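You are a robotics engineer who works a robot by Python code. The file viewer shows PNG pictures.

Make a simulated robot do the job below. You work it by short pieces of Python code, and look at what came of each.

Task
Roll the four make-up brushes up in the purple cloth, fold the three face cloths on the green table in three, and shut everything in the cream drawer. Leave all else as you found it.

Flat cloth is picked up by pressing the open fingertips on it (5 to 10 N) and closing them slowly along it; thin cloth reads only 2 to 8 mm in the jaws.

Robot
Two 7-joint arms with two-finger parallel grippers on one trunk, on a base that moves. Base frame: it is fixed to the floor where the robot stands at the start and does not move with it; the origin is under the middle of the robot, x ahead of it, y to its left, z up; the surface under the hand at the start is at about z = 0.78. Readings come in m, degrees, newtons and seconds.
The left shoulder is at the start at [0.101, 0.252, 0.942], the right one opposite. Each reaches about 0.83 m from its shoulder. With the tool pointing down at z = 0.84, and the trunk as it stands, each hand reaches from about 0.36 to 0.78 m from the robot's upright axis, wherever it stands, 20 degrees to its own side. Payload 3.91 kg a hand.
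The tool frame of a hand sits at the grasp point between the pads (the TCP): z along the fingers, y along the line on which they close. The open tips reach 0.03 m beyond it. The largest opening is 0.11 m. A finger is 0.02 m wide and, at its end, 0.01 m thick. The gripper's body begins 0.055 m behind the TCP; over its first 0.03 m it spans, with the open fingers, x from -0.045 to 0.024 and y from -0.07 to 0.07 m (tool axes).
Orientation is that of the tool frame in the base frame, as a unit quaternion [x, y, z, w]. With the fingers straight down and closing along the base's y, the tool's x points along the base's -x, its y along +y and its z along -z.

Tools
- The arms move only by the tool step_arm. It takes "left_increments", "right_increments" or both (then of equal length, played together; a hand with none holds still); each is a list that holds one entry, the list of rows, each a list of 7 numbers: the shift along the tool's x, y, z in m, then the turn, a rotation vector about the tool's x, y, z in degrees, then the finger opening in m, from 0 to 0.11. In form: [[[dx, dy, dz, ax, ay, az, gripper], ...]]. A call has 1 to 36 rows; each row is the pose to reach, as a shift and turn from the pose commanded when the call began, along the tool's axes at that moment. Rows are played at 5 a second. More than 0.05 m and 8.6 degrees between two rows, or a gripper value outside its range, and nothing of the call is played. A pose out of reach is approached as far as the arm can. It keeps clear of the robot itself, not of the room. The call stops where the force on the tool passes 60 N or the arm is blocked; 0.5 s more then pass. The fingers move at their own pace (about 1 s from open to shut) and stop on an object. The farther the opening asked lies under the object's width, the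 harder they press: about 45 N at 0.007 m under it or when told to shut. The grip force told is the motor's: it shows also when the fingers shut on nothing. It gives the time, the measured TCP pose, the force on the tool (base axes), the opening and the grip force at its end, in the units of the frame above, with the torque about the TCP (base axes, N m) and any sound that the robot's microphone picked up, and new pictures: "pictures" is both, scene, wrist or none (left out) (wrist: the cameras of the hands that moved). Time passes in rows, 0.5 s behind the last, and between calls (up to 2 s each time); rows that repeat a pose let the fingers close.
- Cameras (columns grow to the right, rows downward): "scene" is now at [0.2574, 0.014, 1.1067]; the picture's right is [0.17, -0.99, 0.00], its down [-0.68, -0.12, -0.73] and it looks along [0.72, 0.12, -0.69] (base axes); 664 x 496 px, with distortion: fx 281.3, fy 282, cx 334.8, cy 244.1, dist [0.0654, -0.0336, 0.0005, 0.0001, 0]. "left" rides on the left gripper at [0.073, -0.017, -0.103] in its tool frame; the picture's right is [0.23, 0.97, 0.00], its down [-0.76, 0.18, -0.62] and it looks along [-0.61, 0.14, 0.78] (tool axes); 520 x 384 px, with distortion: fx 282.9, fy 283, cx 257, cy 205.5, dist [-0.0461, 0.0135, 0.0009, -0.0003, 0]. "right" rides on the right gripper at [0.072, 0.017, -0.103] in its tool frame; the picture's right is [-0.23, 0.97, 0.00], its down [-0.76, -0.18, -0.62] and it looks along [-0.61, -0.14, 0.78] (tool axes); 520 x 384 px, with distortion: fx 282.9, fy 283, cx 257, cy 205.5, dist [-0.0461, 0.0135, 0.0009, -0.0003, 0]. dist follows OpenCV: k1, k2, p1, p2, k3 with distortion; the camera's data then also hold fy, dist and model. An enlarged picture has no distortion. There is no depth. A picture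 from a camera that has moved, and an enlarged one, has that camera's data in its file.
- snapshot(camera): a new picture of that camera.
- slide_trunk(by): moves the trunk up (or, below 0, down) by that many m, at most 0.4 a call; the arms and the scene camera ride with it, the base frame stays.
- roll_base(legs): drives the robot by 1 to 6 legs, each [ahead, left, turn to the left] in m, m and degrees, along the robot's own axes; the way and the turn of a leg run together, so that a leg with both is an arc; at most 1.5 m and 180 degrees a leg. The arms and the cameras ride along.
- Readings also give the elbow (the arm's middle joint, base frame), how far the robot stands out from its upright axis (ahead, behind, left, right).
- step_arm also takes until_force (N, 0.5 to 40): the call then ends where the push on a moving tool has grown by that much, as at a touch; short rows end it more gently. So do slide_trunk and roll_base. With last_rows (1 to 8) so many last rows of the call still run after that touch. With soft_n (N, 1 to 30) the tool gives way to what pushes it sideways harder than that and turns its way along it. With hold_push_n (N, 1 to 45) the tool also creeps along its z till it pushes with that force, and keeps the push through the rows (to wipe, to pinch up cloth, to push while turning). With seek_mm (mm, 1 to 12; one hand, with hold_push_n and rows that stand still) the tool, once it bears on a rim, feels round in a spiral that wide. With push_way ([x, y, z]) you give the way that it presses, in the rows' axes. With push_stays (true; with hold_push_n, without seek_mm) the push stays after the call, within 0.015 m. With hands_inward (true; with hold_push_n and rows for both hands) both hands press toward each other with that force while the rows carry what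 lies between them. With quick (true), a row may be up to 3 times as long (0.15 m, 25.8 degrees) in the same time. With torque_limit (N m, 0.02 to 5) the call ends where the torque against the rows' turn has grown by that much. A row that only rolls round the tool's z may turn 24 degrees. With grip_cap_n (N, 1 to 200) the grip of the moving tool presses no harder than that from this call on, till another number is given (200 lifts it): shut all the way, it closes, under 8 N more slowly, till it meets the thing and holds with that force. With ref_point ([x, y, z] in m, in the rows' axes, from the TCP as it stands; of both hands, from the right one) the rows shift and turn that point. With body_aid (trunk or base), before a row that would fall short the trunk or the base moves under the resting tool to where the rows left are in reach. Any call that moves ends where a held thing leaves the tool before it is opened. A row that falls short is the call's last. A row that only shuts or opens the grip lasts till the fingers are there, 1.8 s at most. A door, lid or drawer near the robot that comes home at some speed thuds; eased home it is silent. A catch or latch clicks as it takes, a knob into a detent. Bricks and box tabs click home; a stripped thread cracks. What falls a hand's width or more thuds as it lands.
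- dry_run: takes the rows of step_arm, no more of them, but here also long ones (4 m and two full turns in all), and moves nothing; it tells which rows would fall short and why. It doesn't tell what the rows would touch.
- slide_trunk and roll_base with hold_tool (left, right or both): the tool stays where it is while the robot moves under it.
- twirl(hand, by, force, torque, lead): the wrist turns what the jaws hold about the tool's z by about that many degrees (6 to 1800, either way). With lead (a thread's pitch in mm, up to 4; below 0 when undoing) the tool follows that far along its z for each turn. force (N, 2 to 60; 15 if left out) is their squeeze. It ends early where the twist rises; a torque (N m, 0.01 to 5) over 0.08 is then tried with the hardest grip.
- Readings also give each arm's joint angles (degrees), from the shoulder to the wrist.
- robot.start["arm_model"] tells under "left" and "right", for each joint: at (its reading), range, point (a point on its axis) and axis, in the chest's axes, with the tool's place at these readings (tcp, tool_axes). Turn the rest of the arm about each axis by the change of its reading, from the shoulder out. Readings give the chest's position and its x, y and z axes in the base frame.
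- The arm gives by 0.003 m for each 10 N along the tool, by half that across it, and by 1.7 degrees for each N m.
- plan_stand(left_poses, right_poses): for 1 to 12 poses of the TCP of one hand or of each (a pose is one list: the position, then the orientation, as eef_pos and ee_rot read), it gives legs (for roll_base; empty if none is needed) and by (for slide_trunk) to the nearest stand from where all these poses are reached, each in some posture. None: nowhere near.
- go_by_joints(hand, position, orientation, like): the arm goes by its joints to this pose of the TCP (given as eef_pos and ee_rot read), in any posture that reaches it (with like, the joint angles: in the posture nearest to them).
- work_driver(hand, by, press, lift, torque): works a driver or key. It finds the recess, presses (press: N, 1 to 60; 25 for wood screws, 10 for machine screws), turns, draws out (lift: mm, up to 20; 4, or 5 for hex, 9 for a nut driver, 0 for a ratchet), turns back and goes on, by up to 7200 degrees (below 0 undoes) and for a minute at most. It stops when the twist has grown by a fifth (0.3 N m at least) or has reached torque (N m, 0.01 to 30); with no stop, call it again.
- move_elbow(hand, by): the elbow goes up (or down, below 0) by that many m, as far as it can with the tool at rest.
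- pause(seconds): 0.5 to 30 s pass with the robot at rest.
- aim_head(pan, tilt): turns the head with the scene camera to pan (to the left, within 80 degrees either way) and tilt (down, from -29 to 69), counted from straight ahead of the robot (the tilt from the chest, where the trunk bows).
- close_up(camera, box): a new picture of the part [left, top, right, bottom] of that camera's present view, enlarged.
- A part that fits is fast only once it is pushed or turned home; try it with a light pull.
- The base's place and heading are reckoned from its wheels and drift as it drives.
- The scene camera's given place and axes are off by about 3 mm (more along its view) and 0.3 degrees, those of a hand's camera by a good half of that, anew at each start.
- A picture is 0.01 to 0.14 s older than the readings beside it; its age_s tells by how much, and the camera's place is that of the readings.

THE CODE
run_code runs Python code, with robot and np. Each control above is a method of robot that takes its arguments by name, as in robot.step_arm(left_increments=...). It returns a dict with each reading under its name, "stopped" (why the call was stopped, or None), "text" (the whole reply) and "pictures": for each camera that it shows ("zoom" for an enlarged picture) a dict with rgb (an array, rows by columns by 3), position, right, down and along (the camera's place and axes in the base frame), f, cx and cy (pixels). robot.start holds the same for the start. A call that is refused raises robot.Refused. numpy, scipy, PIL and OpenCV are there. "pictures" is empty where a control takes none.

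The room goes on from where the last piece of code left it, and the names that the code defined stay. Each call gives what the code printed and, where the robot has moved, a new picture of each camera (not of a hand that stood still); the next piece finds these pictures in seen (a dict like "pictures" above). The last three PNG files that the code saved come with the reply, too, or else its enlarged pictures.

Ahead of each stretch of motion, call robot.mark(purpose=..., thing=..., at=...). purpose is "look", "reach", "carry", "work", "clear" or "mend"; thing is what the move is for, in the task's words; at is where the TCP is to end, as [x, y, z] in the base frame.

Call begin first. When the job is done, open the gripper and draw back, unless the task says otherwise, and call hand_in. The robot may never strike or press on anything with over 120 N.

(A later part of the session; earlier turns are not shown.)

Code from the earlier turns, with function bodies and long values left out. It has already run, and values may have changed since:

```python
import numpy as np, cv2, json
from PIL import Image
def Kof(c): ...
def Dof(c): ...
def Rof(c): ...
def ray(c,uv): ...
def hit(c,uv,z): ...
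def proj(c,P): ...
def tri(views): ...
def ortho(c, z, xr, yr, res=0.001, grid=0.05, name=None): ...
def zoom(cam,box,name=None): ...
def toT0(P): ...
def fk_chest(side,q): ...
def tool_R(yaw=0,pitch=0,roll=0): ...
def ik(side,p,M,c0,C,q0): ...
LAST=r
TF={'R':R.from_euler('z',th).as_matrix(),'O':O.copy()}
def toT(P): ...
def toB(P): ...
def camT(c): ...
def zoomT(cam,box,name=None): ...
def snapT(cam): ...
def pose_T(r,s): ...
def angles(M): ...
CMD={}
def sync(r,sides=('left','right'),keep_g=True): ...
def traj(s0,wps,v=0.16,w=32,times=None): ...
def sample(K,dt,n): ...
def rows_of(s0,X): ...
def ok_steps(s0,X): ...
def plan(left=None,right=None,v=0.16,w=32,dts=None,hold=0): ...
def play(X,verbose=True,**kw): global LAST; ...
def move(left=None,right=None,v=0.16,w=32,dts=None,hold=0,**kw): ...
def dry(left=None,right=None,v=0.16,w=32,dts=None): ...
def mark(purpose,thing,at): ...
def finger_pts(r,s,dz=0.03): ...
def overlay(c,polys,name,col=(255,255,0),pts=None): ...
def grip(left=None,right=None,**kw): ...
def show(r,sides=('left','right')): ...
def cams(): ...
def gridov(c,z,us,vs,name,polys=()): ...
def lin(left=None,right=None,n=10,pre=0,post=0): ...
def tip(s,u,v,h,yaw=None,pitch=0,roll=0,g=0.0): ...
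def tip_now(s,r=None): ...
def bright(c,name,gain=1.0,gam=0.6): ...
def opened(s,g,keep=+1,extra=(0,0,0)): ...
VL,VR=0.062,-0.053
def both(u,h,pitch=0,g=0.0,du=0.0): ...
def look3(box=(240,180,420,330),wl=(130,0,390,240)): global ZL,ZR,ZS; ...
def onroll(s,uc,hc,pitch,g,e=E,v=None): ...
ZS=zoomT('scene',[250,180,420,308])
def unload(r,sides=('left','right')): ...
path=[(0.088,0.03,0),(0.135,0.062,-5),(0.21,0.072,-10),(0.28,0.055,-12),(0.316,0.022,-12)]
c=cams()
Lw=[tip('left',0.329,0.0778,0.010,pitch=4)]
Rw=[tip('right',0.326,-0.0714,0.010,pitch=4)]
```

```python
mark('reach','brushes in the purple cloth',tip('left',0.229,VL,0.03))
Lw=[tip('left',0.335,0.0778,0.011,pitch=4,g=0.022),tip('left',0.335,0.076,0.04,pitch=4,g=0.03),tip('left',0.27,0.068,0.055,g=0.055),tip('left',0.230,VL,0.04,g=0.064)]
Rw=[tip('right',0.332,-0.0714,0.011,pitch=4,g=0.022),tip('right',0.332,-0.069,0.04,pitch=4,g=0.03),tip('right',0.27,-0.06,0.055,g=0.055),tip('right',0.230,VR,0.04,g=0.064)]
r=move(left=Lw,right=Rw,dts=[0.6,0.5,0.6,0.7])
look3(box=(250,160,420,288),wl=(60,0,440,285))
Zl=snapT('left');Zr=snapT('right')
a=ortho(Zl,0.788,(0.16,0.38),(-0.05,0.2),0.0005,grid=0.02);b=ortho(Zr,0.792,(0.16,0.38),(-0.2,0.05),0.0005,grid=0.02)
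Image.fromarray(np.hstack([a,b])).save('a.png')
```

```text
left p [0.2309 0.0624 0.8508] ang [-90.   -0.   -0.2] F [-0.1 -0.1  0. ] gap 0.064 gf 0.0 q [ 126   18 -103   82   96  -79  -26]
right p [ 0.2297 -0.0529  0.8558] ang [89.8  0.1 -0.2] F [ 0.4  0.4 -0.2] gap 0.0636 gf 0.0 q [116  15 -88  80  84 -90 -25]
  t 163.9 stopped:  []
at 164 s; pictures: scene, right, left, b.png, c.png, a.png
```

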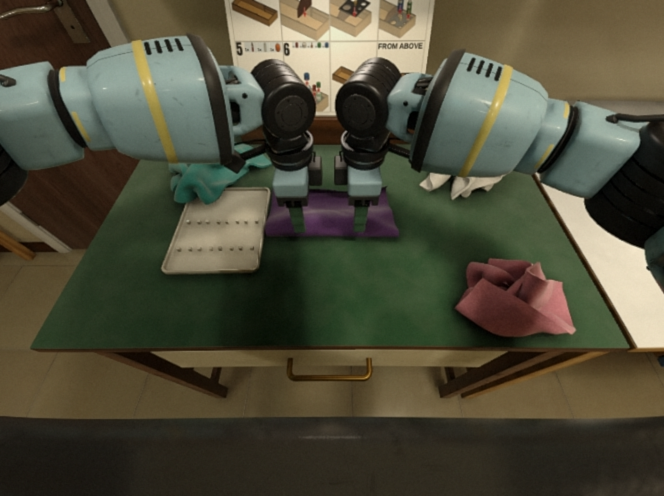

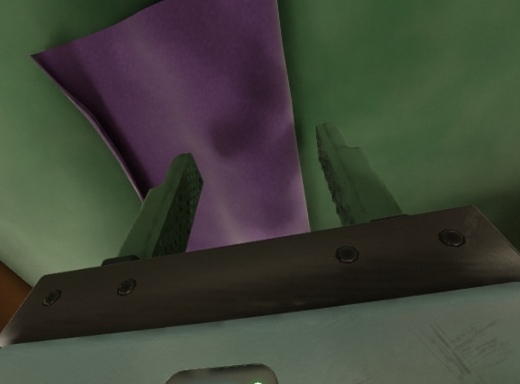

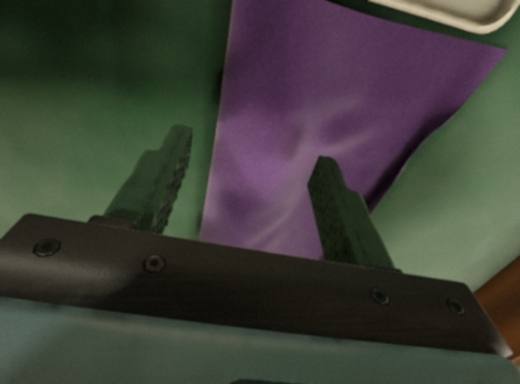

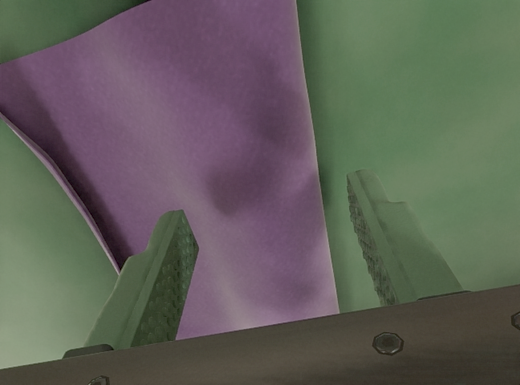

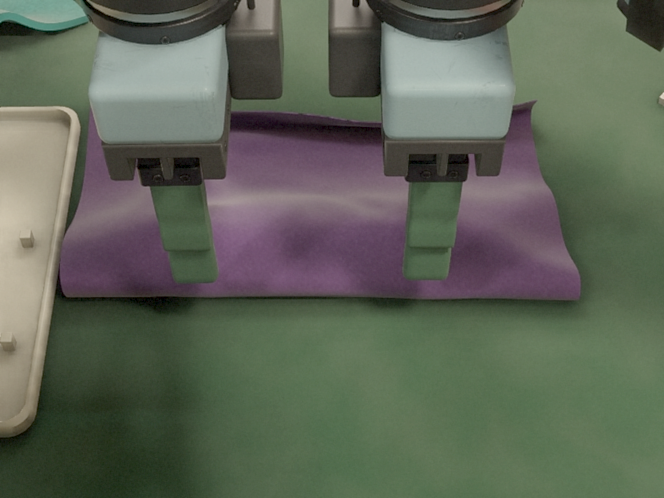

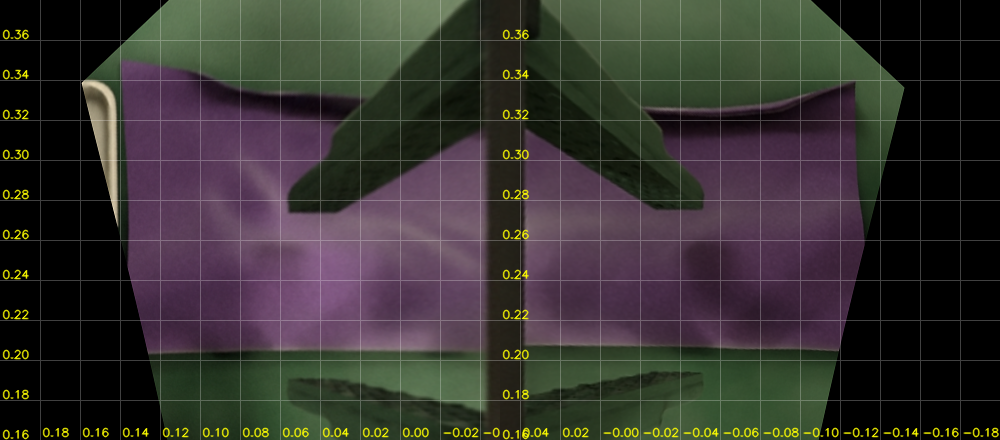

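```python
mark('work','brushes in the purple cloth',tip('left',0.229,VL,0.002))
r=move(left=[tip('left',0.231,VL,0.002,g=0.064)],right=[tip('right',0.232,VR,0.002,g=0.064)],dts=[1.0])
r=play(lin(left=tip('left',0.227,VL,0.002,g=0.035),right=tip('right',0.228,VR,0.002,g=0.035),n=7,post=2),grip_cap_n=12)
look3(box=(250,160,420,288),wl=(60,0,440,285))
```

```text
left p [0.2315 0.0624 0.8133] ang [-90.   -0.1  -0.2] F [-0.2 -0.1  0.2] gap 0.064 gf 0.0 q [ 122   17 -104   81   93  -76  -27]
right p [ 0.2323 -0.0533  0.8182] ang [89.8  0.1 -0.2] F [0.3 0.3 0.2] gap 0.0636 gf 0.1 q [112  14 -89  78  82 -87 -26]
  t 165.2 stopped:  []
left p [0.2277 0.0622 0.8138] ang [-89.8   0.1  -0.2] F [0.8 0.4 0.1] gap 0.041 gf 8.0 q [ 122   18 -104   82   92  -76  -26]
right p [ 0.2283 -0.053   0.8184] ang [89.8  0.3 -0.2] F [ 1.1 -0.2  2.4] gap 0.0408 gf 9.8 q [112  15 -89  79  82 -87 -26]
  t 169.0 stopped:  []
at 169 s; pictures: scene, right, left, a.png, b.png, c.png
```

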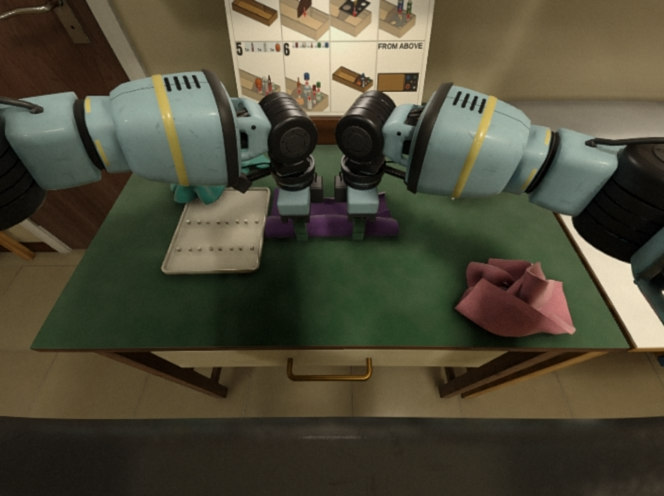

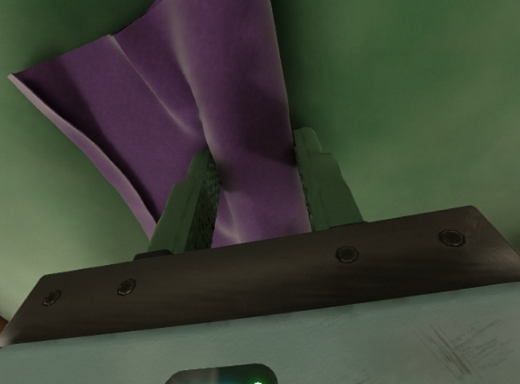

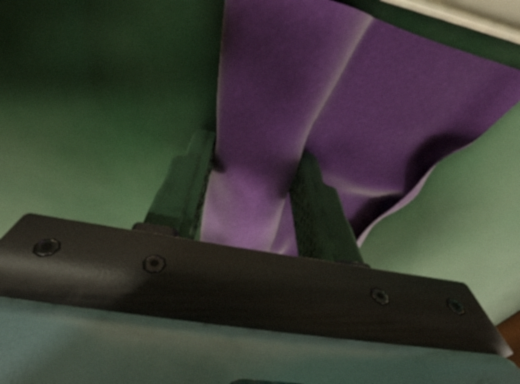

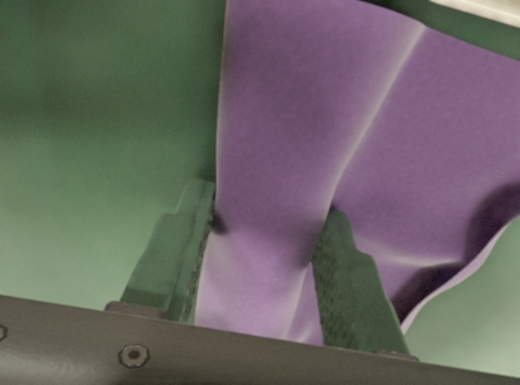

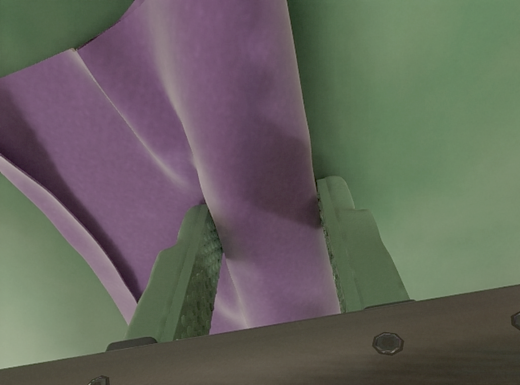

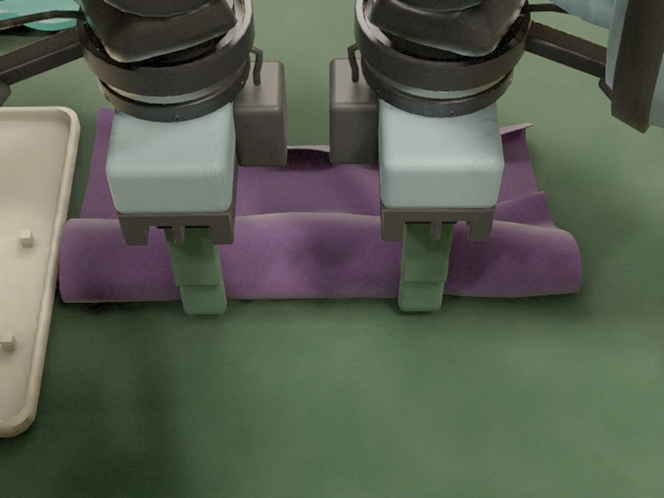

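```python
r=move(left=[tip('left',0.227,VL,0.002,g=0.015),tip('left',0.227,VL,0.010,g=0.015)],right=[tip('right',0.228,VR,0.002,g=0.015),tip('right',0.228,VR,0.010,g=0.015)],dts=[0.8,1.0],grip_cap_n=16)
look3(box=(250,160,420,288),wl=(60,0,440,285))
```

```text
left p [0.2282 0.0616 0.8217] ang [-90.2   0.1  -0.1] F [1.1 0.4 0.1] gap 0.0276 gf 13.0 q [ 122   18 -103   82   93  -77  -26]
right p [ 0.2277 -0.0529  0.826 ] ang [90.  -0.  -0.2] F [-0.8  0.2  0.2] gap 0.027 gf 13.3 q [114  15 -90  79  83 -87 -26]
  t 172.4 stopped:  []
at 172 s; pictures: scene, right, left, a.png, b.png, c.png
```

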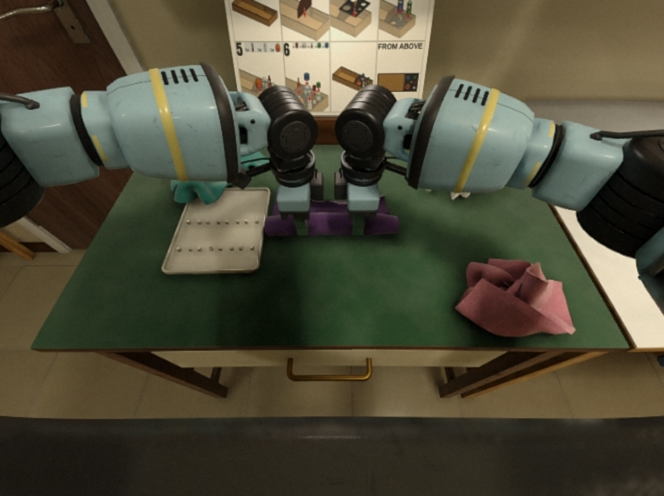

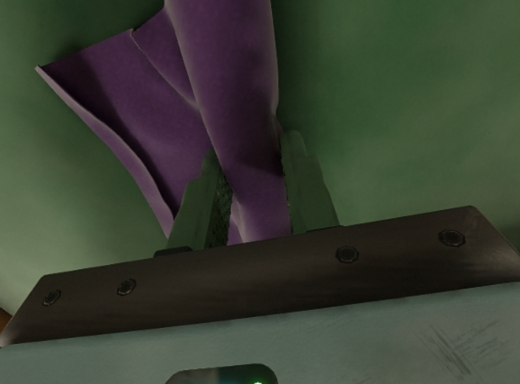

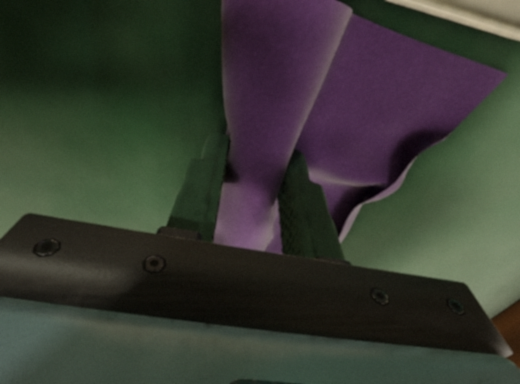

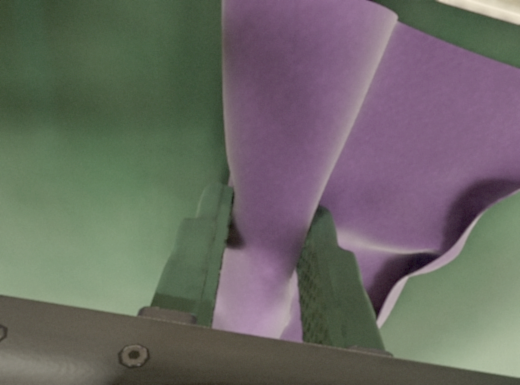

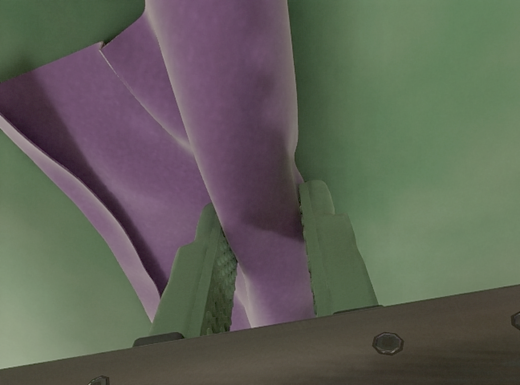

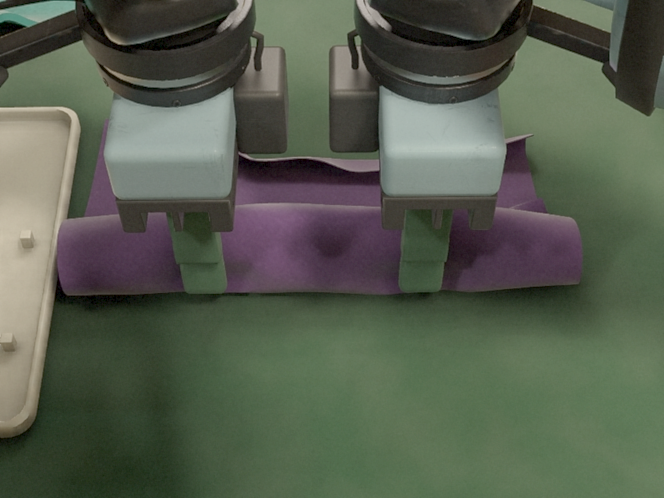

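```python
E=0.012
P=[(0.215,0.06,12),(0.185,0.105,35),(0.165,0.118,55)]
Lw=[onroll('left',u,h,p,0.015,e=E) for u,h,p in P];Rw=[onroll('right',u,h,p,0.015,e=E) for u,h,p in P]
mark('work','brushes in the purple cloth',Lw[-1])
r=move(left=Lw,right=Rw,dts=[0.8,0.7,0.9])
look3(box=(240,150,430,293),wl=(60,0,440,285))
```

```text
left p [0.1804 0.0621 0.8974] ang [-90.4  31.5  -0.4] F [0.2 0.3 0. ] gap 0.0172 gf 0.1 q [ 135   25 -108  117   63  -76    9]
right p [ 0.1811 -0.0523  0.9018] ang [89.6 31.6 -0.2] F [ 0.1  0.4 -0.4] gap 0.0156 gf 0.0 q [121  23 -92 114  57 -89   3]
  t 174.5 stopped: stopped in row 8 (right hand): the held thing left the tool; the commanded pose is now the measured one []
at 175 s; pictures: scene, right, left, a.png, b.png, c.png
```

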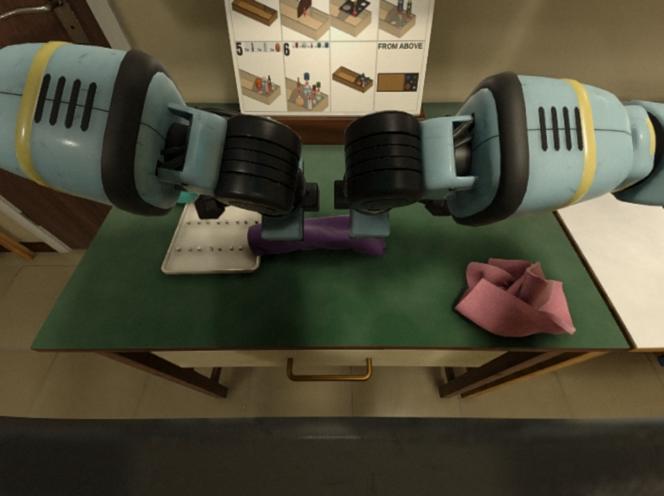

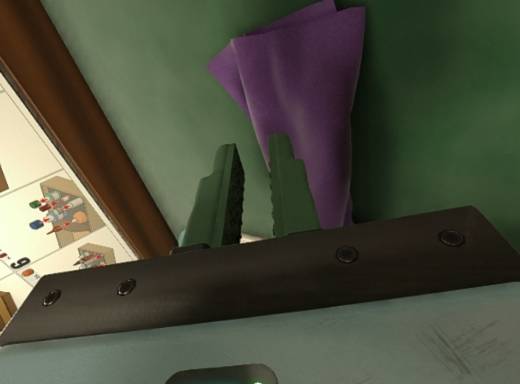

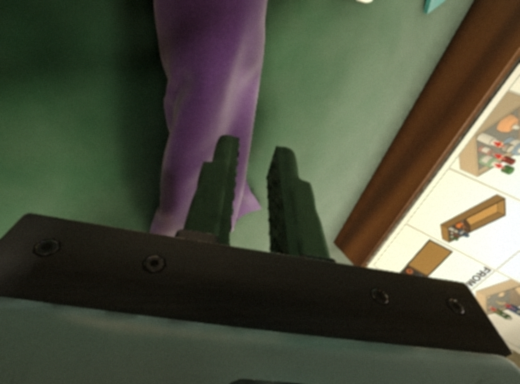

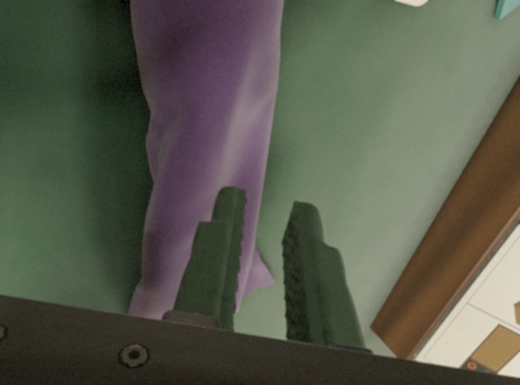

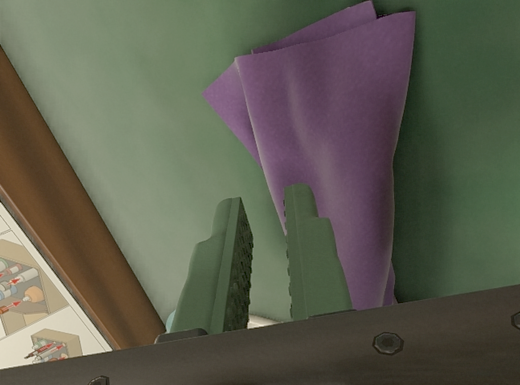

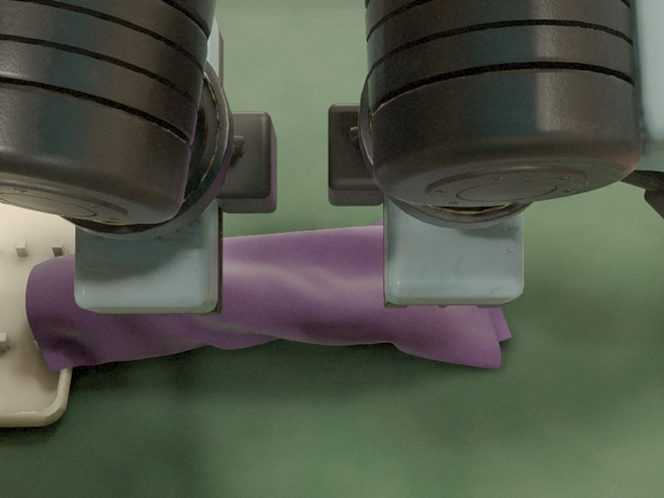

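```python
sync(LAST)
CA={'left':snapT('left'),'right':snapT('right')}
mark('mend','brushes in the purple cloth',tip('left',0.19,0.17,0.09))
r=move(left=[tip('left',0.20,0.19,0.085,pitch=0,roll=-12,g=0.075)],right=[tip('right',0.21,-0.13,0.085,pitch=0,roll=12,g=0.075)],dts=[1.6],grip_cap_n=30)
look3(box=(230,180,420,290),wl=(100,0,420,240))
```

```text
left p [0.1996 0.1962 0.8951] ang [-90.   -0.4 -12.4] F [-0.1  0.1 -0.2] gap 0.0758 gf 0.0 q [ 131   46 -102  100  103  -74  -38]
right p [ 0.21   -0.1362  0.8999] ang [90.1 -0.2 12.1] F [ 0.4  0.3 -0.1] gap 0.0757 gf 0.0 q [116  35 -82  95  93 -85 -30]
  t 177.1 stopped:  []
at 177 s; pictures: scene, right, left, a.png, b.png, c.png
```

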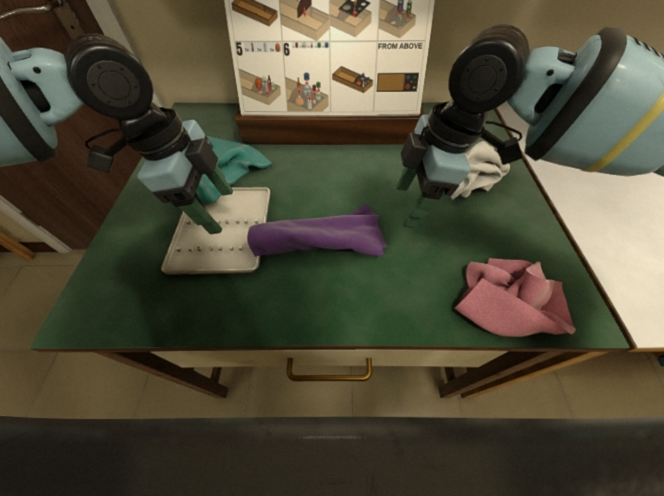

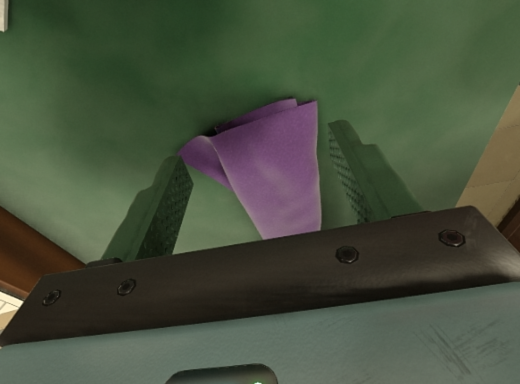

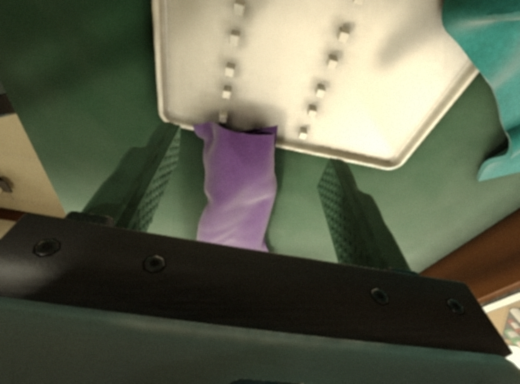

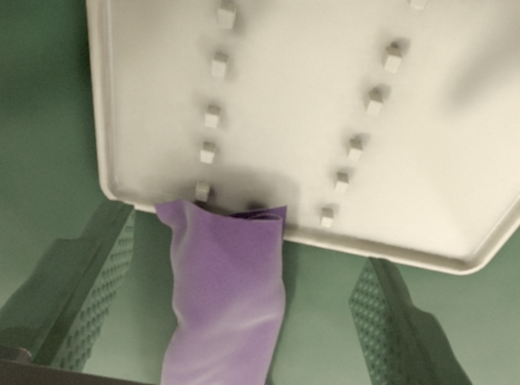

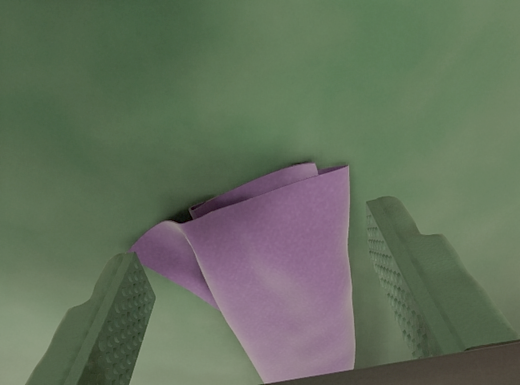

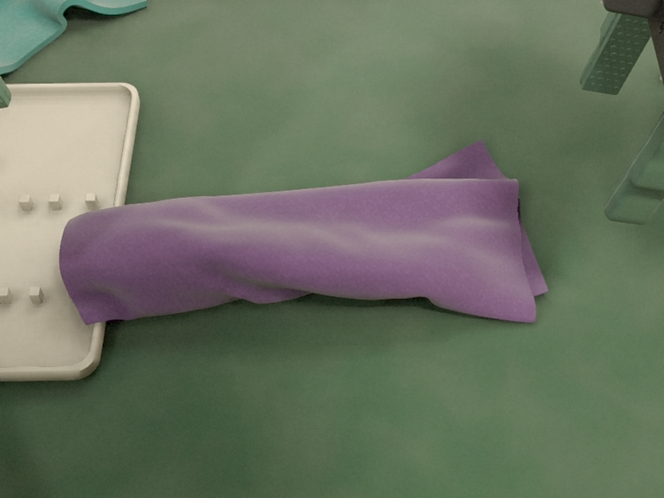

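```python
ZR=zoomT('right',[170,80,330,200]);bright(ZR,'a.png',1.15,0.55)
ZL=zoomT('left',[185,105,295,190]);bright(ZL,'b.png',1.15,0.55)
ZS2=zoomT('scene',[335,200,400,262]);bright(ZS2,'c.png',1.15,0.55)
```

```text
at 177 s; pictures: a.png, b.png, c.png
```

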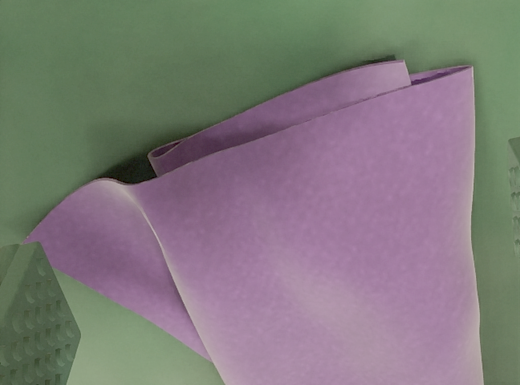

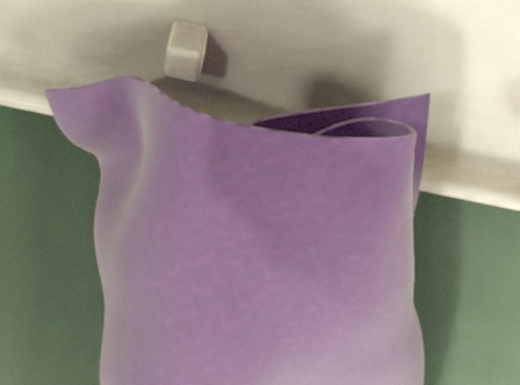

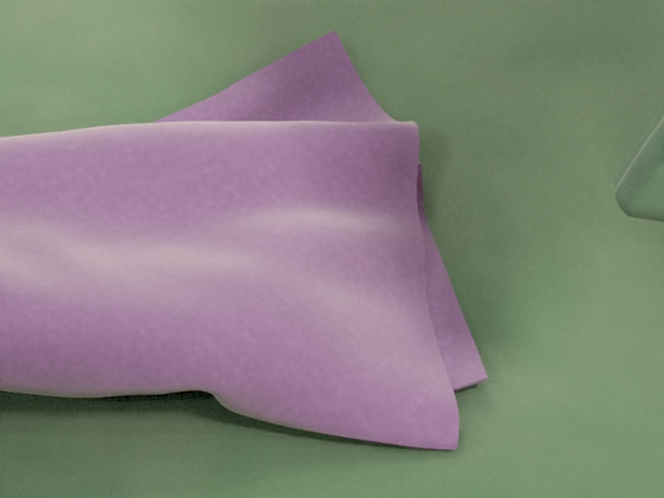

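```python
c=cams()
a=ortho(ZS,0.792,(0.12,0.30),(-0.14,0.2),0.0005,grid=0.02)
b=ortho(c['left'],0.792,(0.12,0.30),(-0.14,0.2),0.0005,grid=0.02)
d=ortho(c['right'],0.796,(0.12,0.30),(-0.14,0.2),0.0005,grid=0.02)
im=np.vstack([a,b,d]);im=(np.clip((im/255.)**0.65,0,1)*255).astype(np.uint8);Image.fromarray(im).save('a.png')
```

```text
at 177 s; pictures: a.png
```

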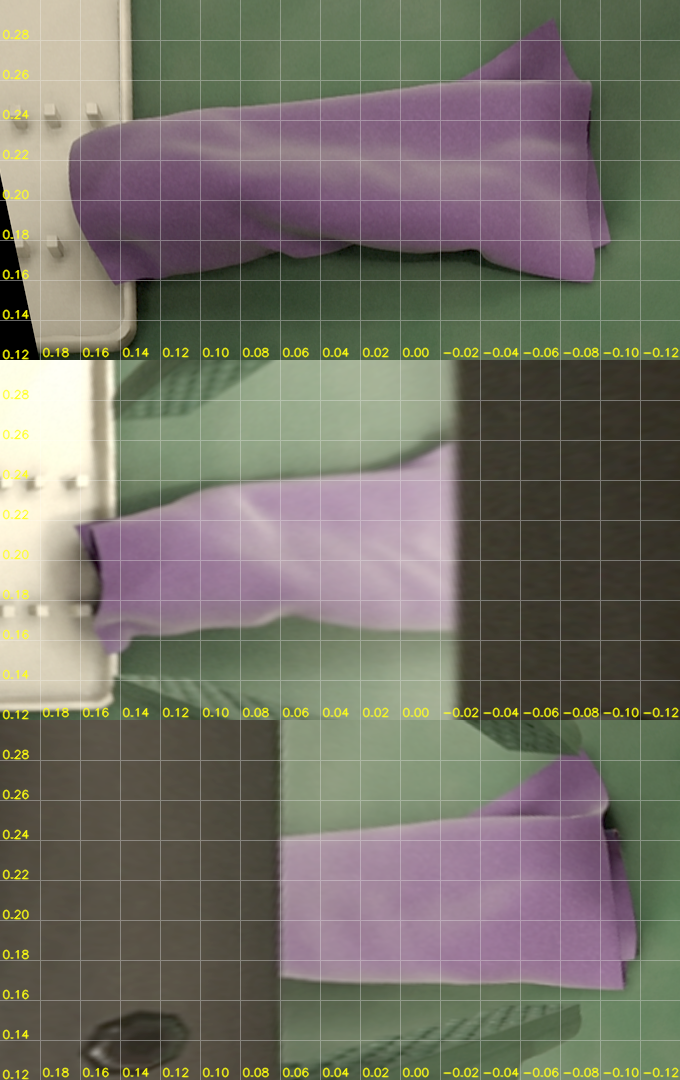

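```python
Lw=[tip('left',0.203,0.11,0.06,yaw=-88,g=0.088),tip('left',0.203,0.098,0.04,yaw=-87,g=0.088)]
Rw=[tip('right',0.25,-0.10,0.06,yaw=40,roll=4,g=0.04),tip('right',0.269,-0.083,0.028,yaw=0,g=0.034)]
mark('mend','purple cloth',Rw[-1])
r=move(left=Lw,right=Rw,dts=[1.4,1.2])
Zl=snapT('left');Zr=snapT('right')
b=ortho(Zl,0.790,(0.12,0.32),(-0.14,0.2),0.0005,grid=0.02)
d=ortho(Zr,0.7865,(0.12,0.32),(-0.14,0.2),0.0005,grid=0.02)
im=np.vstack([b,d]);im=(np.clip((im/255.)**0.65,0,1)*255).astype(np.uint8);Image.fromarray(im).save('a.png')
```

```text
left p [0.2026 0.0979 0.8511] ang [-87.   -0.   -0.2] F [-0.2  0.4  0.5] gap 0.0877 gf 0.1 q [ 129   25 -106   93   96  -76  -20]
right p [ 0.2687 -0.0826  0.8433] ang [ 0.3 -0.1  0. ] F [ 0.1  0.2 -0.3] gap 0.0356 gf 0.1 q [116  15 -89  71  85 -88  55]
  t 180.7 stopped:  []
at 181 s; pictures: scene, right, left, a.png
```

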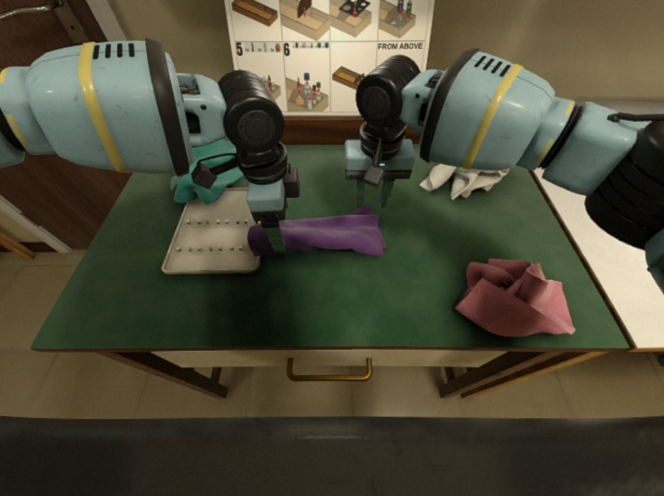

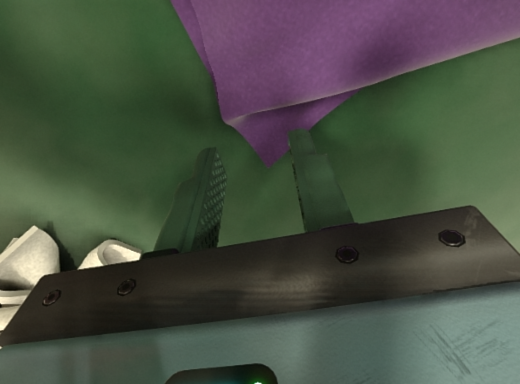

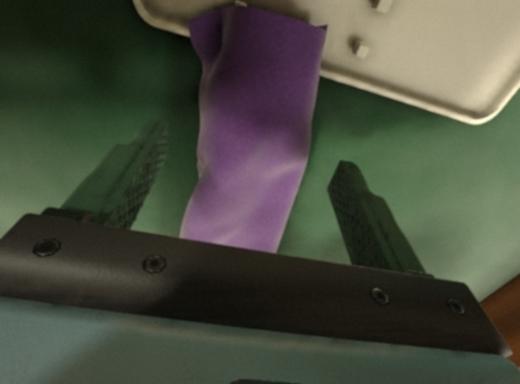

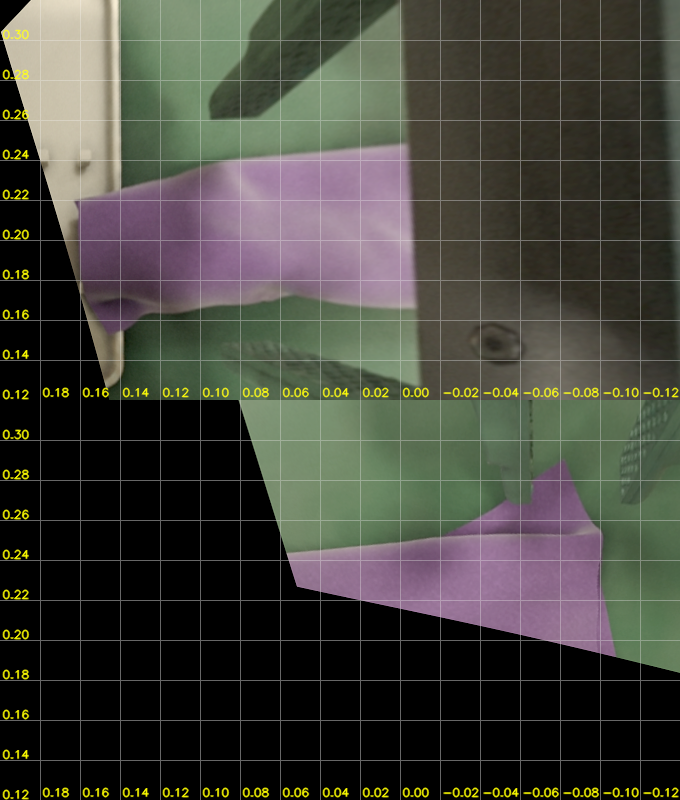

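```python
r=move(left=[tip('left',0.203,0.095,0.003,yaw=-87,g=0.088)],right=[tip('right',0.270,-0.081,0.0012,yaw=0,g=0.034)],dts=[1.0])
r=play(lin(right=tip('right',0.270,-0.078,0.0012,yaw=0,g=0.0),n=7,pre=3,post=2),hold_push_n=6)
unload(r,('right',))
r=play(lin(left=tip('left',0.205,0.095,0.003,yaw=-88,g=0.042),n=9,post=2))
look3(box=(230,180,420,290),wl=(100,0,420,240))
```

```text
left p [0.2028 0.0951 0.8131] ang [-87.   -0.   -0.2] F [-0.4  0.4  0. ] gap 0.0877 gf 0.1 q [ 126   24 -109   92   94  -72  -20]
right p [ 0.2697 -0.0811  0.8163] ang [ 0.3 -0.1  0.1] F [ 0.3  0.3 -0.1] gap 0.0356 gf 0.1 q [113  14 -90  69  84 -86  54]
  t 182.2 stopped:  []
right p [ 0.2703 -0.0776  0.8147] ang [-0.1  0.5 -0. ] F [-1.  -0.9  5.8] gap 0.002 gf 27.4 q [113  14 -90  69  83 -86  55]
  t 185.1 stopped:  []
left p [0.2046 0.0947 0.8141] ang [-87.8   0.1  -0.2] F [-0.1  0.1  0. ] gap 0.041 gf 0.6 q [ 126   24 -109   91   94  -73  -21]
  t 187.4 stopped:  []
at 187 s; pictures: scene, right, left, a.png, b.png, c.png
```

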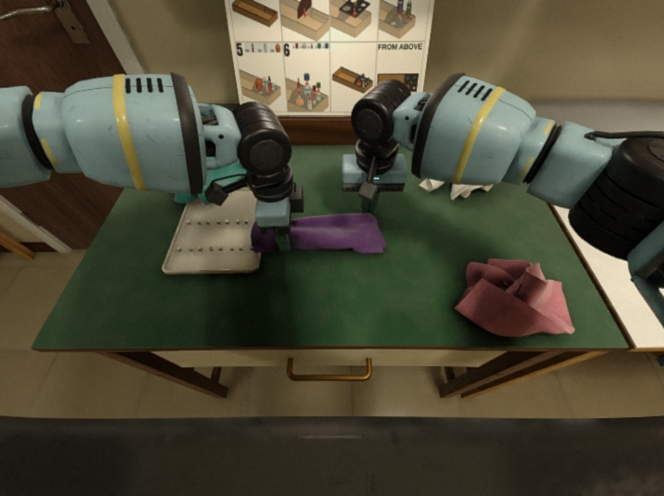

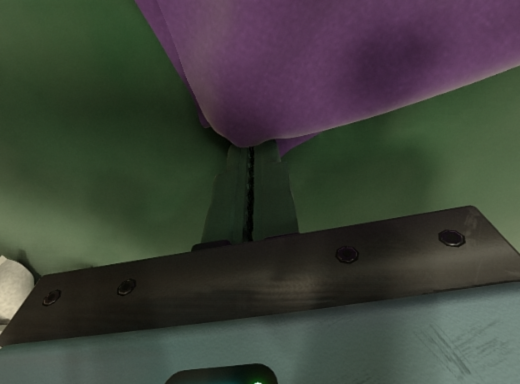

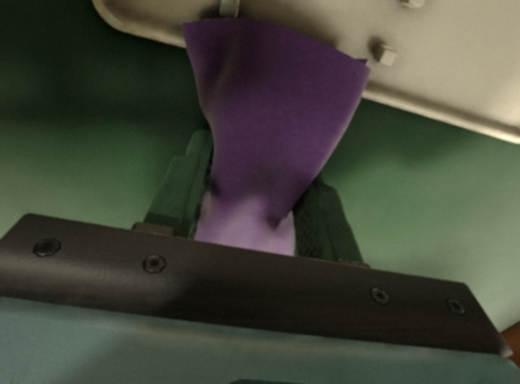

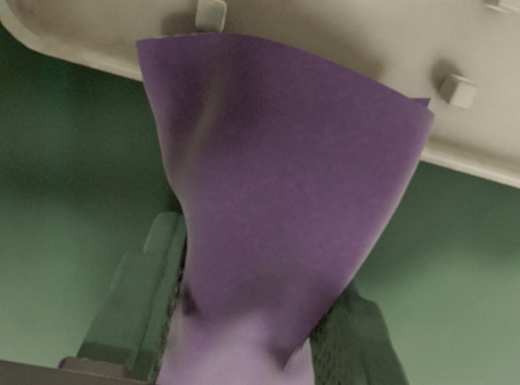

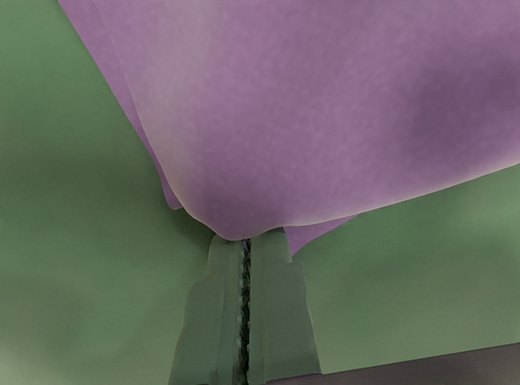

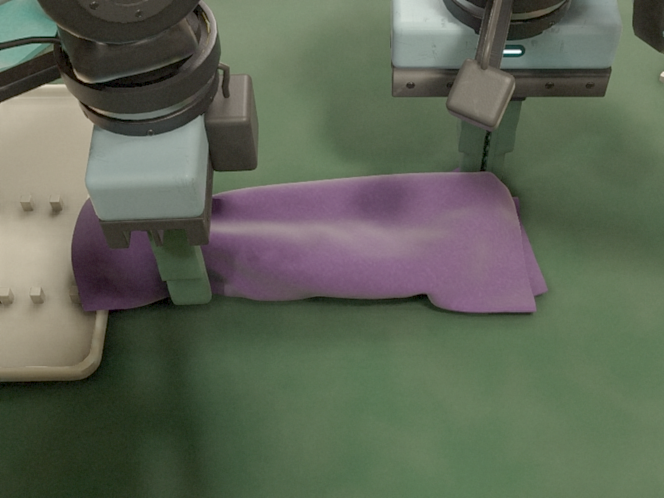

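```python
mark('mend','purple cloth',tip('right',0.315,-0.08,0.015,yaw=0))
r=move(right=[tip('right',0.285,-0.079,0.010,yaw=0),tip('right',0.315,-0.082,0.015,yaw=0)],dts=[0.7,1.1])
look3(box=(230,160,420,290),wl=(60,0,460,240))
```

```text
right p [ 0.3143 -0.0823  0.8298] ang [-0.2  0.2  0.1] F [-0.2  1.2 -0.3] gap 0.002 gf 27.5 q [114   8 -88  52  84 -87  44]
  t 189.6 stopped:  []
at 190 s; pictures: scene, right, a.png, b.png, c.png
```

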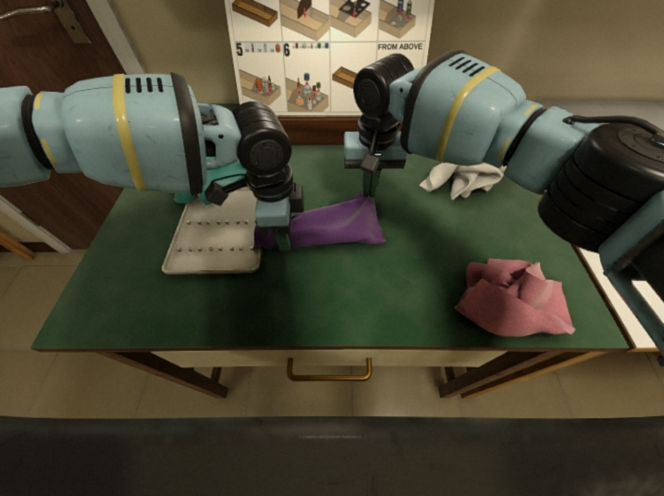

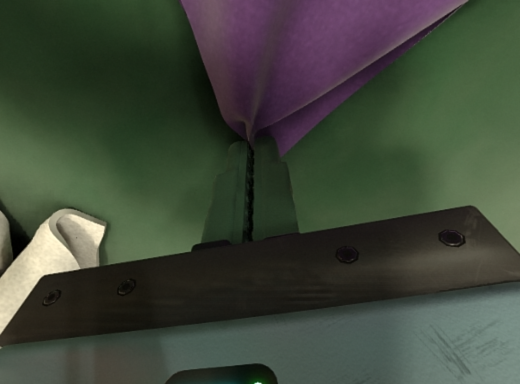

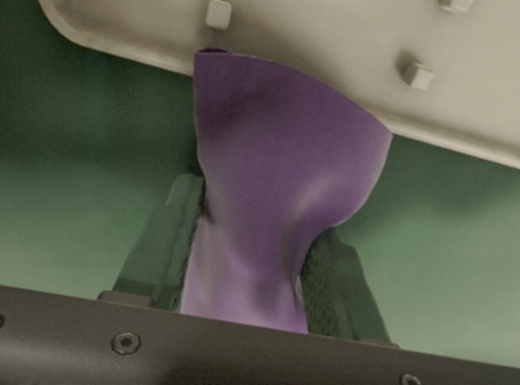

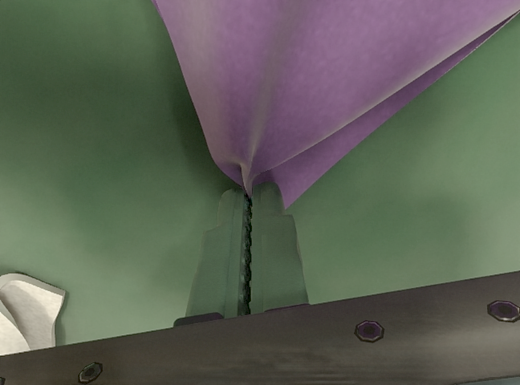

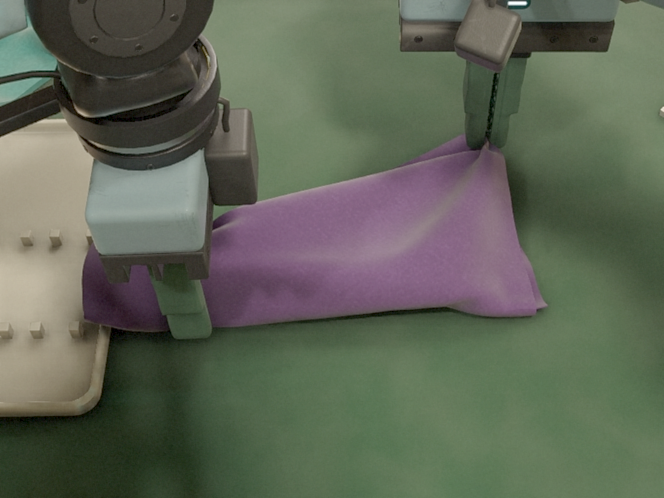

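```python
r=move(left=[tip('left',0.205,0.095,0.003,yaw=-88,g=0.0)],dts=[0.4],hold=5,grip_cap_n=9)
```

```text
left p [0.2051 0.0947 0.8142] ang [-87.6   0.1  -0.2] F [ 1.4 -0.9  0.4] gap 0.027 gf 9.3 q [ 126   24 -109   91   94  -73  -21]
  t 192.2 stopped:  []
at 192 s; pictures: scene, left
```

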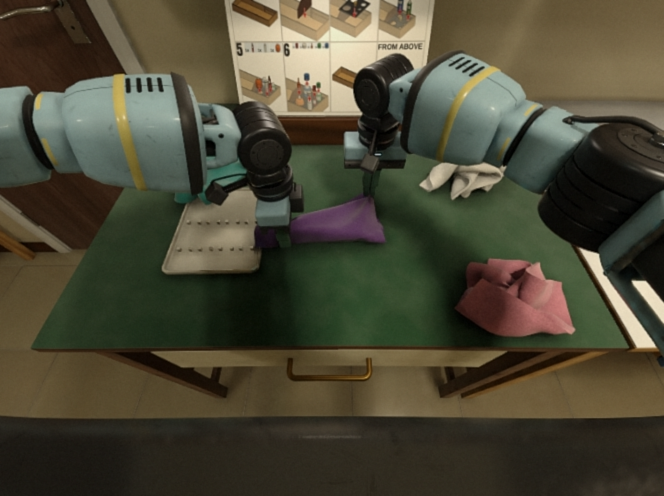

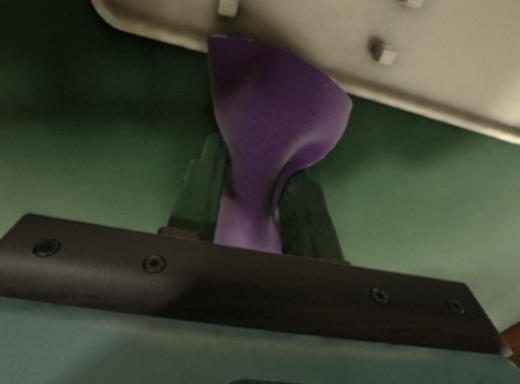

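```python
Lw=[tip('left',0.198,0.090,0.026,yaw=-88),tip('left',0.145,0.068,0.028,yaw=-90),tip('left',0.13,0.065,0.004,yaw=-90)]
Rw=[tip('right',0.305,-0.086,0.03,yaw=0),tip('right',0.255,-0.108,0.03,yaw=0),tip('right',0.238,-0.110,0.018,yaw=0)]
mark('mend','brushes in the purple cloth',Lw[-1])
r=move(left=Lw,right=Rw,dts=[0.8,1.0,0.8])
look3(box=(230,190,430,330),wl=(60,0,460,240))
```

```text
!! off left [ 0.0009 -0.0004  0.0082]
left p [0.1309 0.0646 0.8232] ang [-89.6   0.8  -0.2] F [-0.4  2.9 18.3] gap 0.0159 gf 6.4 q [ 128   23 -109  107   90  -72   -7]
right p [ 0.2375 -0.1101  0.8334] ang [ 0.4  0.1 -0. ] F [-0.3  0.5 -0.2] gap 0.002 gf 28.0 q [114  23 -88  83  83 -88  59]
  t 195.9 stopped:  []
at 196 s; pictures: scene, right, left, a.png, b.png, c.png
```

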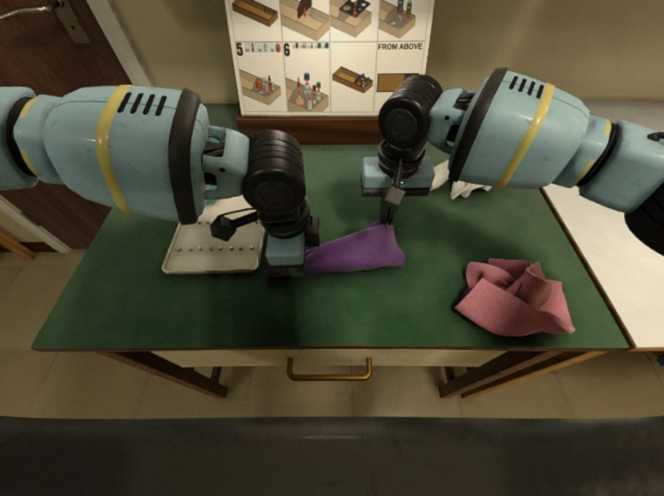

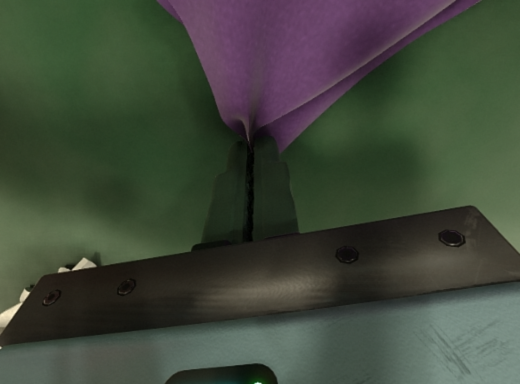

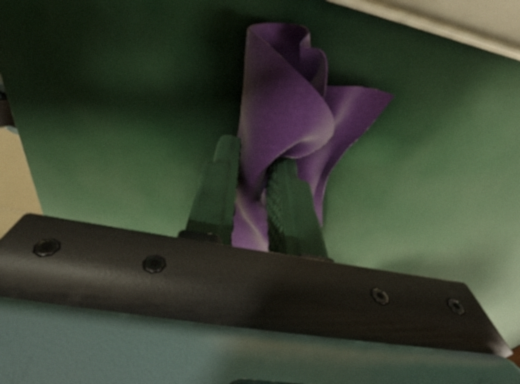

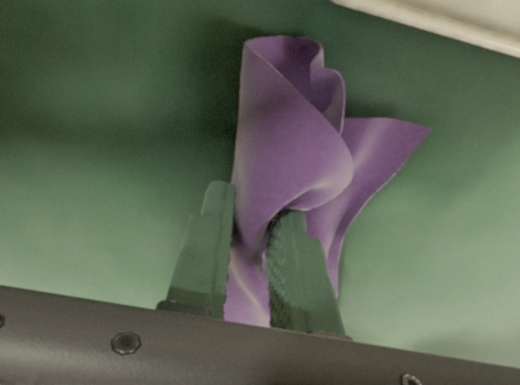

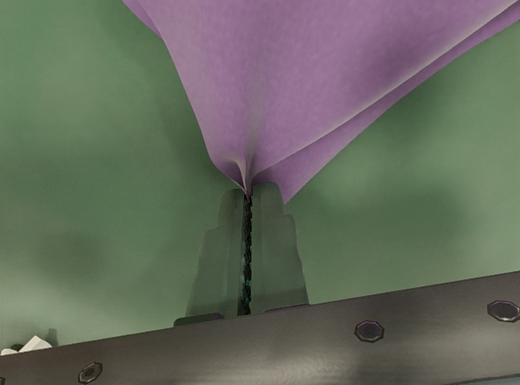

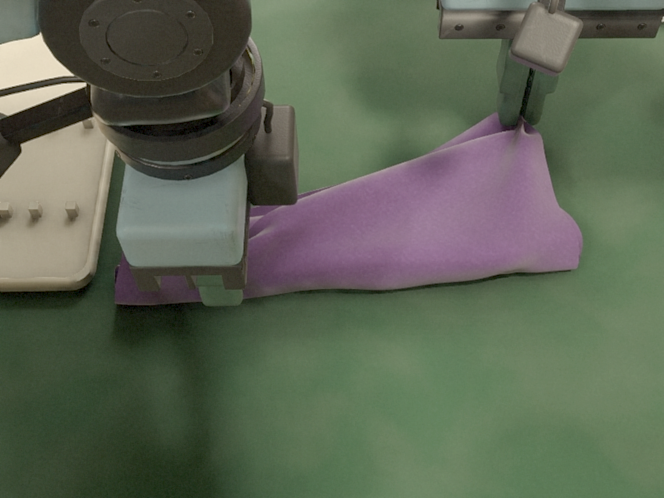

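```python
c=cams();pc=hit(c['left'],(392,94),0.783);print(pc)
mark('mend','purple cloth',tip('left',pc[0]-0.01,pc[1]-0.015,0.04))
Lw=[tip('left',0.13,0.065,0.014,g=0.0),tip('left',0.13,0.065,0.016,g=0.04),tip('left',0.135,0.07,0.05,g=0.045),tip('left',pc[0]-0.005,pc[1]-0.012,0.05,g=0.032)]
r=move(left=Lw,dts=[0.4,0.6,0.6,0.8],grip_cap_n=30)
look3(box=(230,190,430,330),wl=(60,0,460,240))
```

```text
[0.1902 0.1101 0.783 ]
left p [0.1851 0.098  0.8604] ang [-90.    0.    0.2] F [-0.3  0.4  0. ] gap 0.0325 gf 0.1 q [ 129   26 -106   97   96  -77  -21]
  t 199.4 stopped:  []
at 199 s; pictures: scene, left, a.png, b.png, c.png
```

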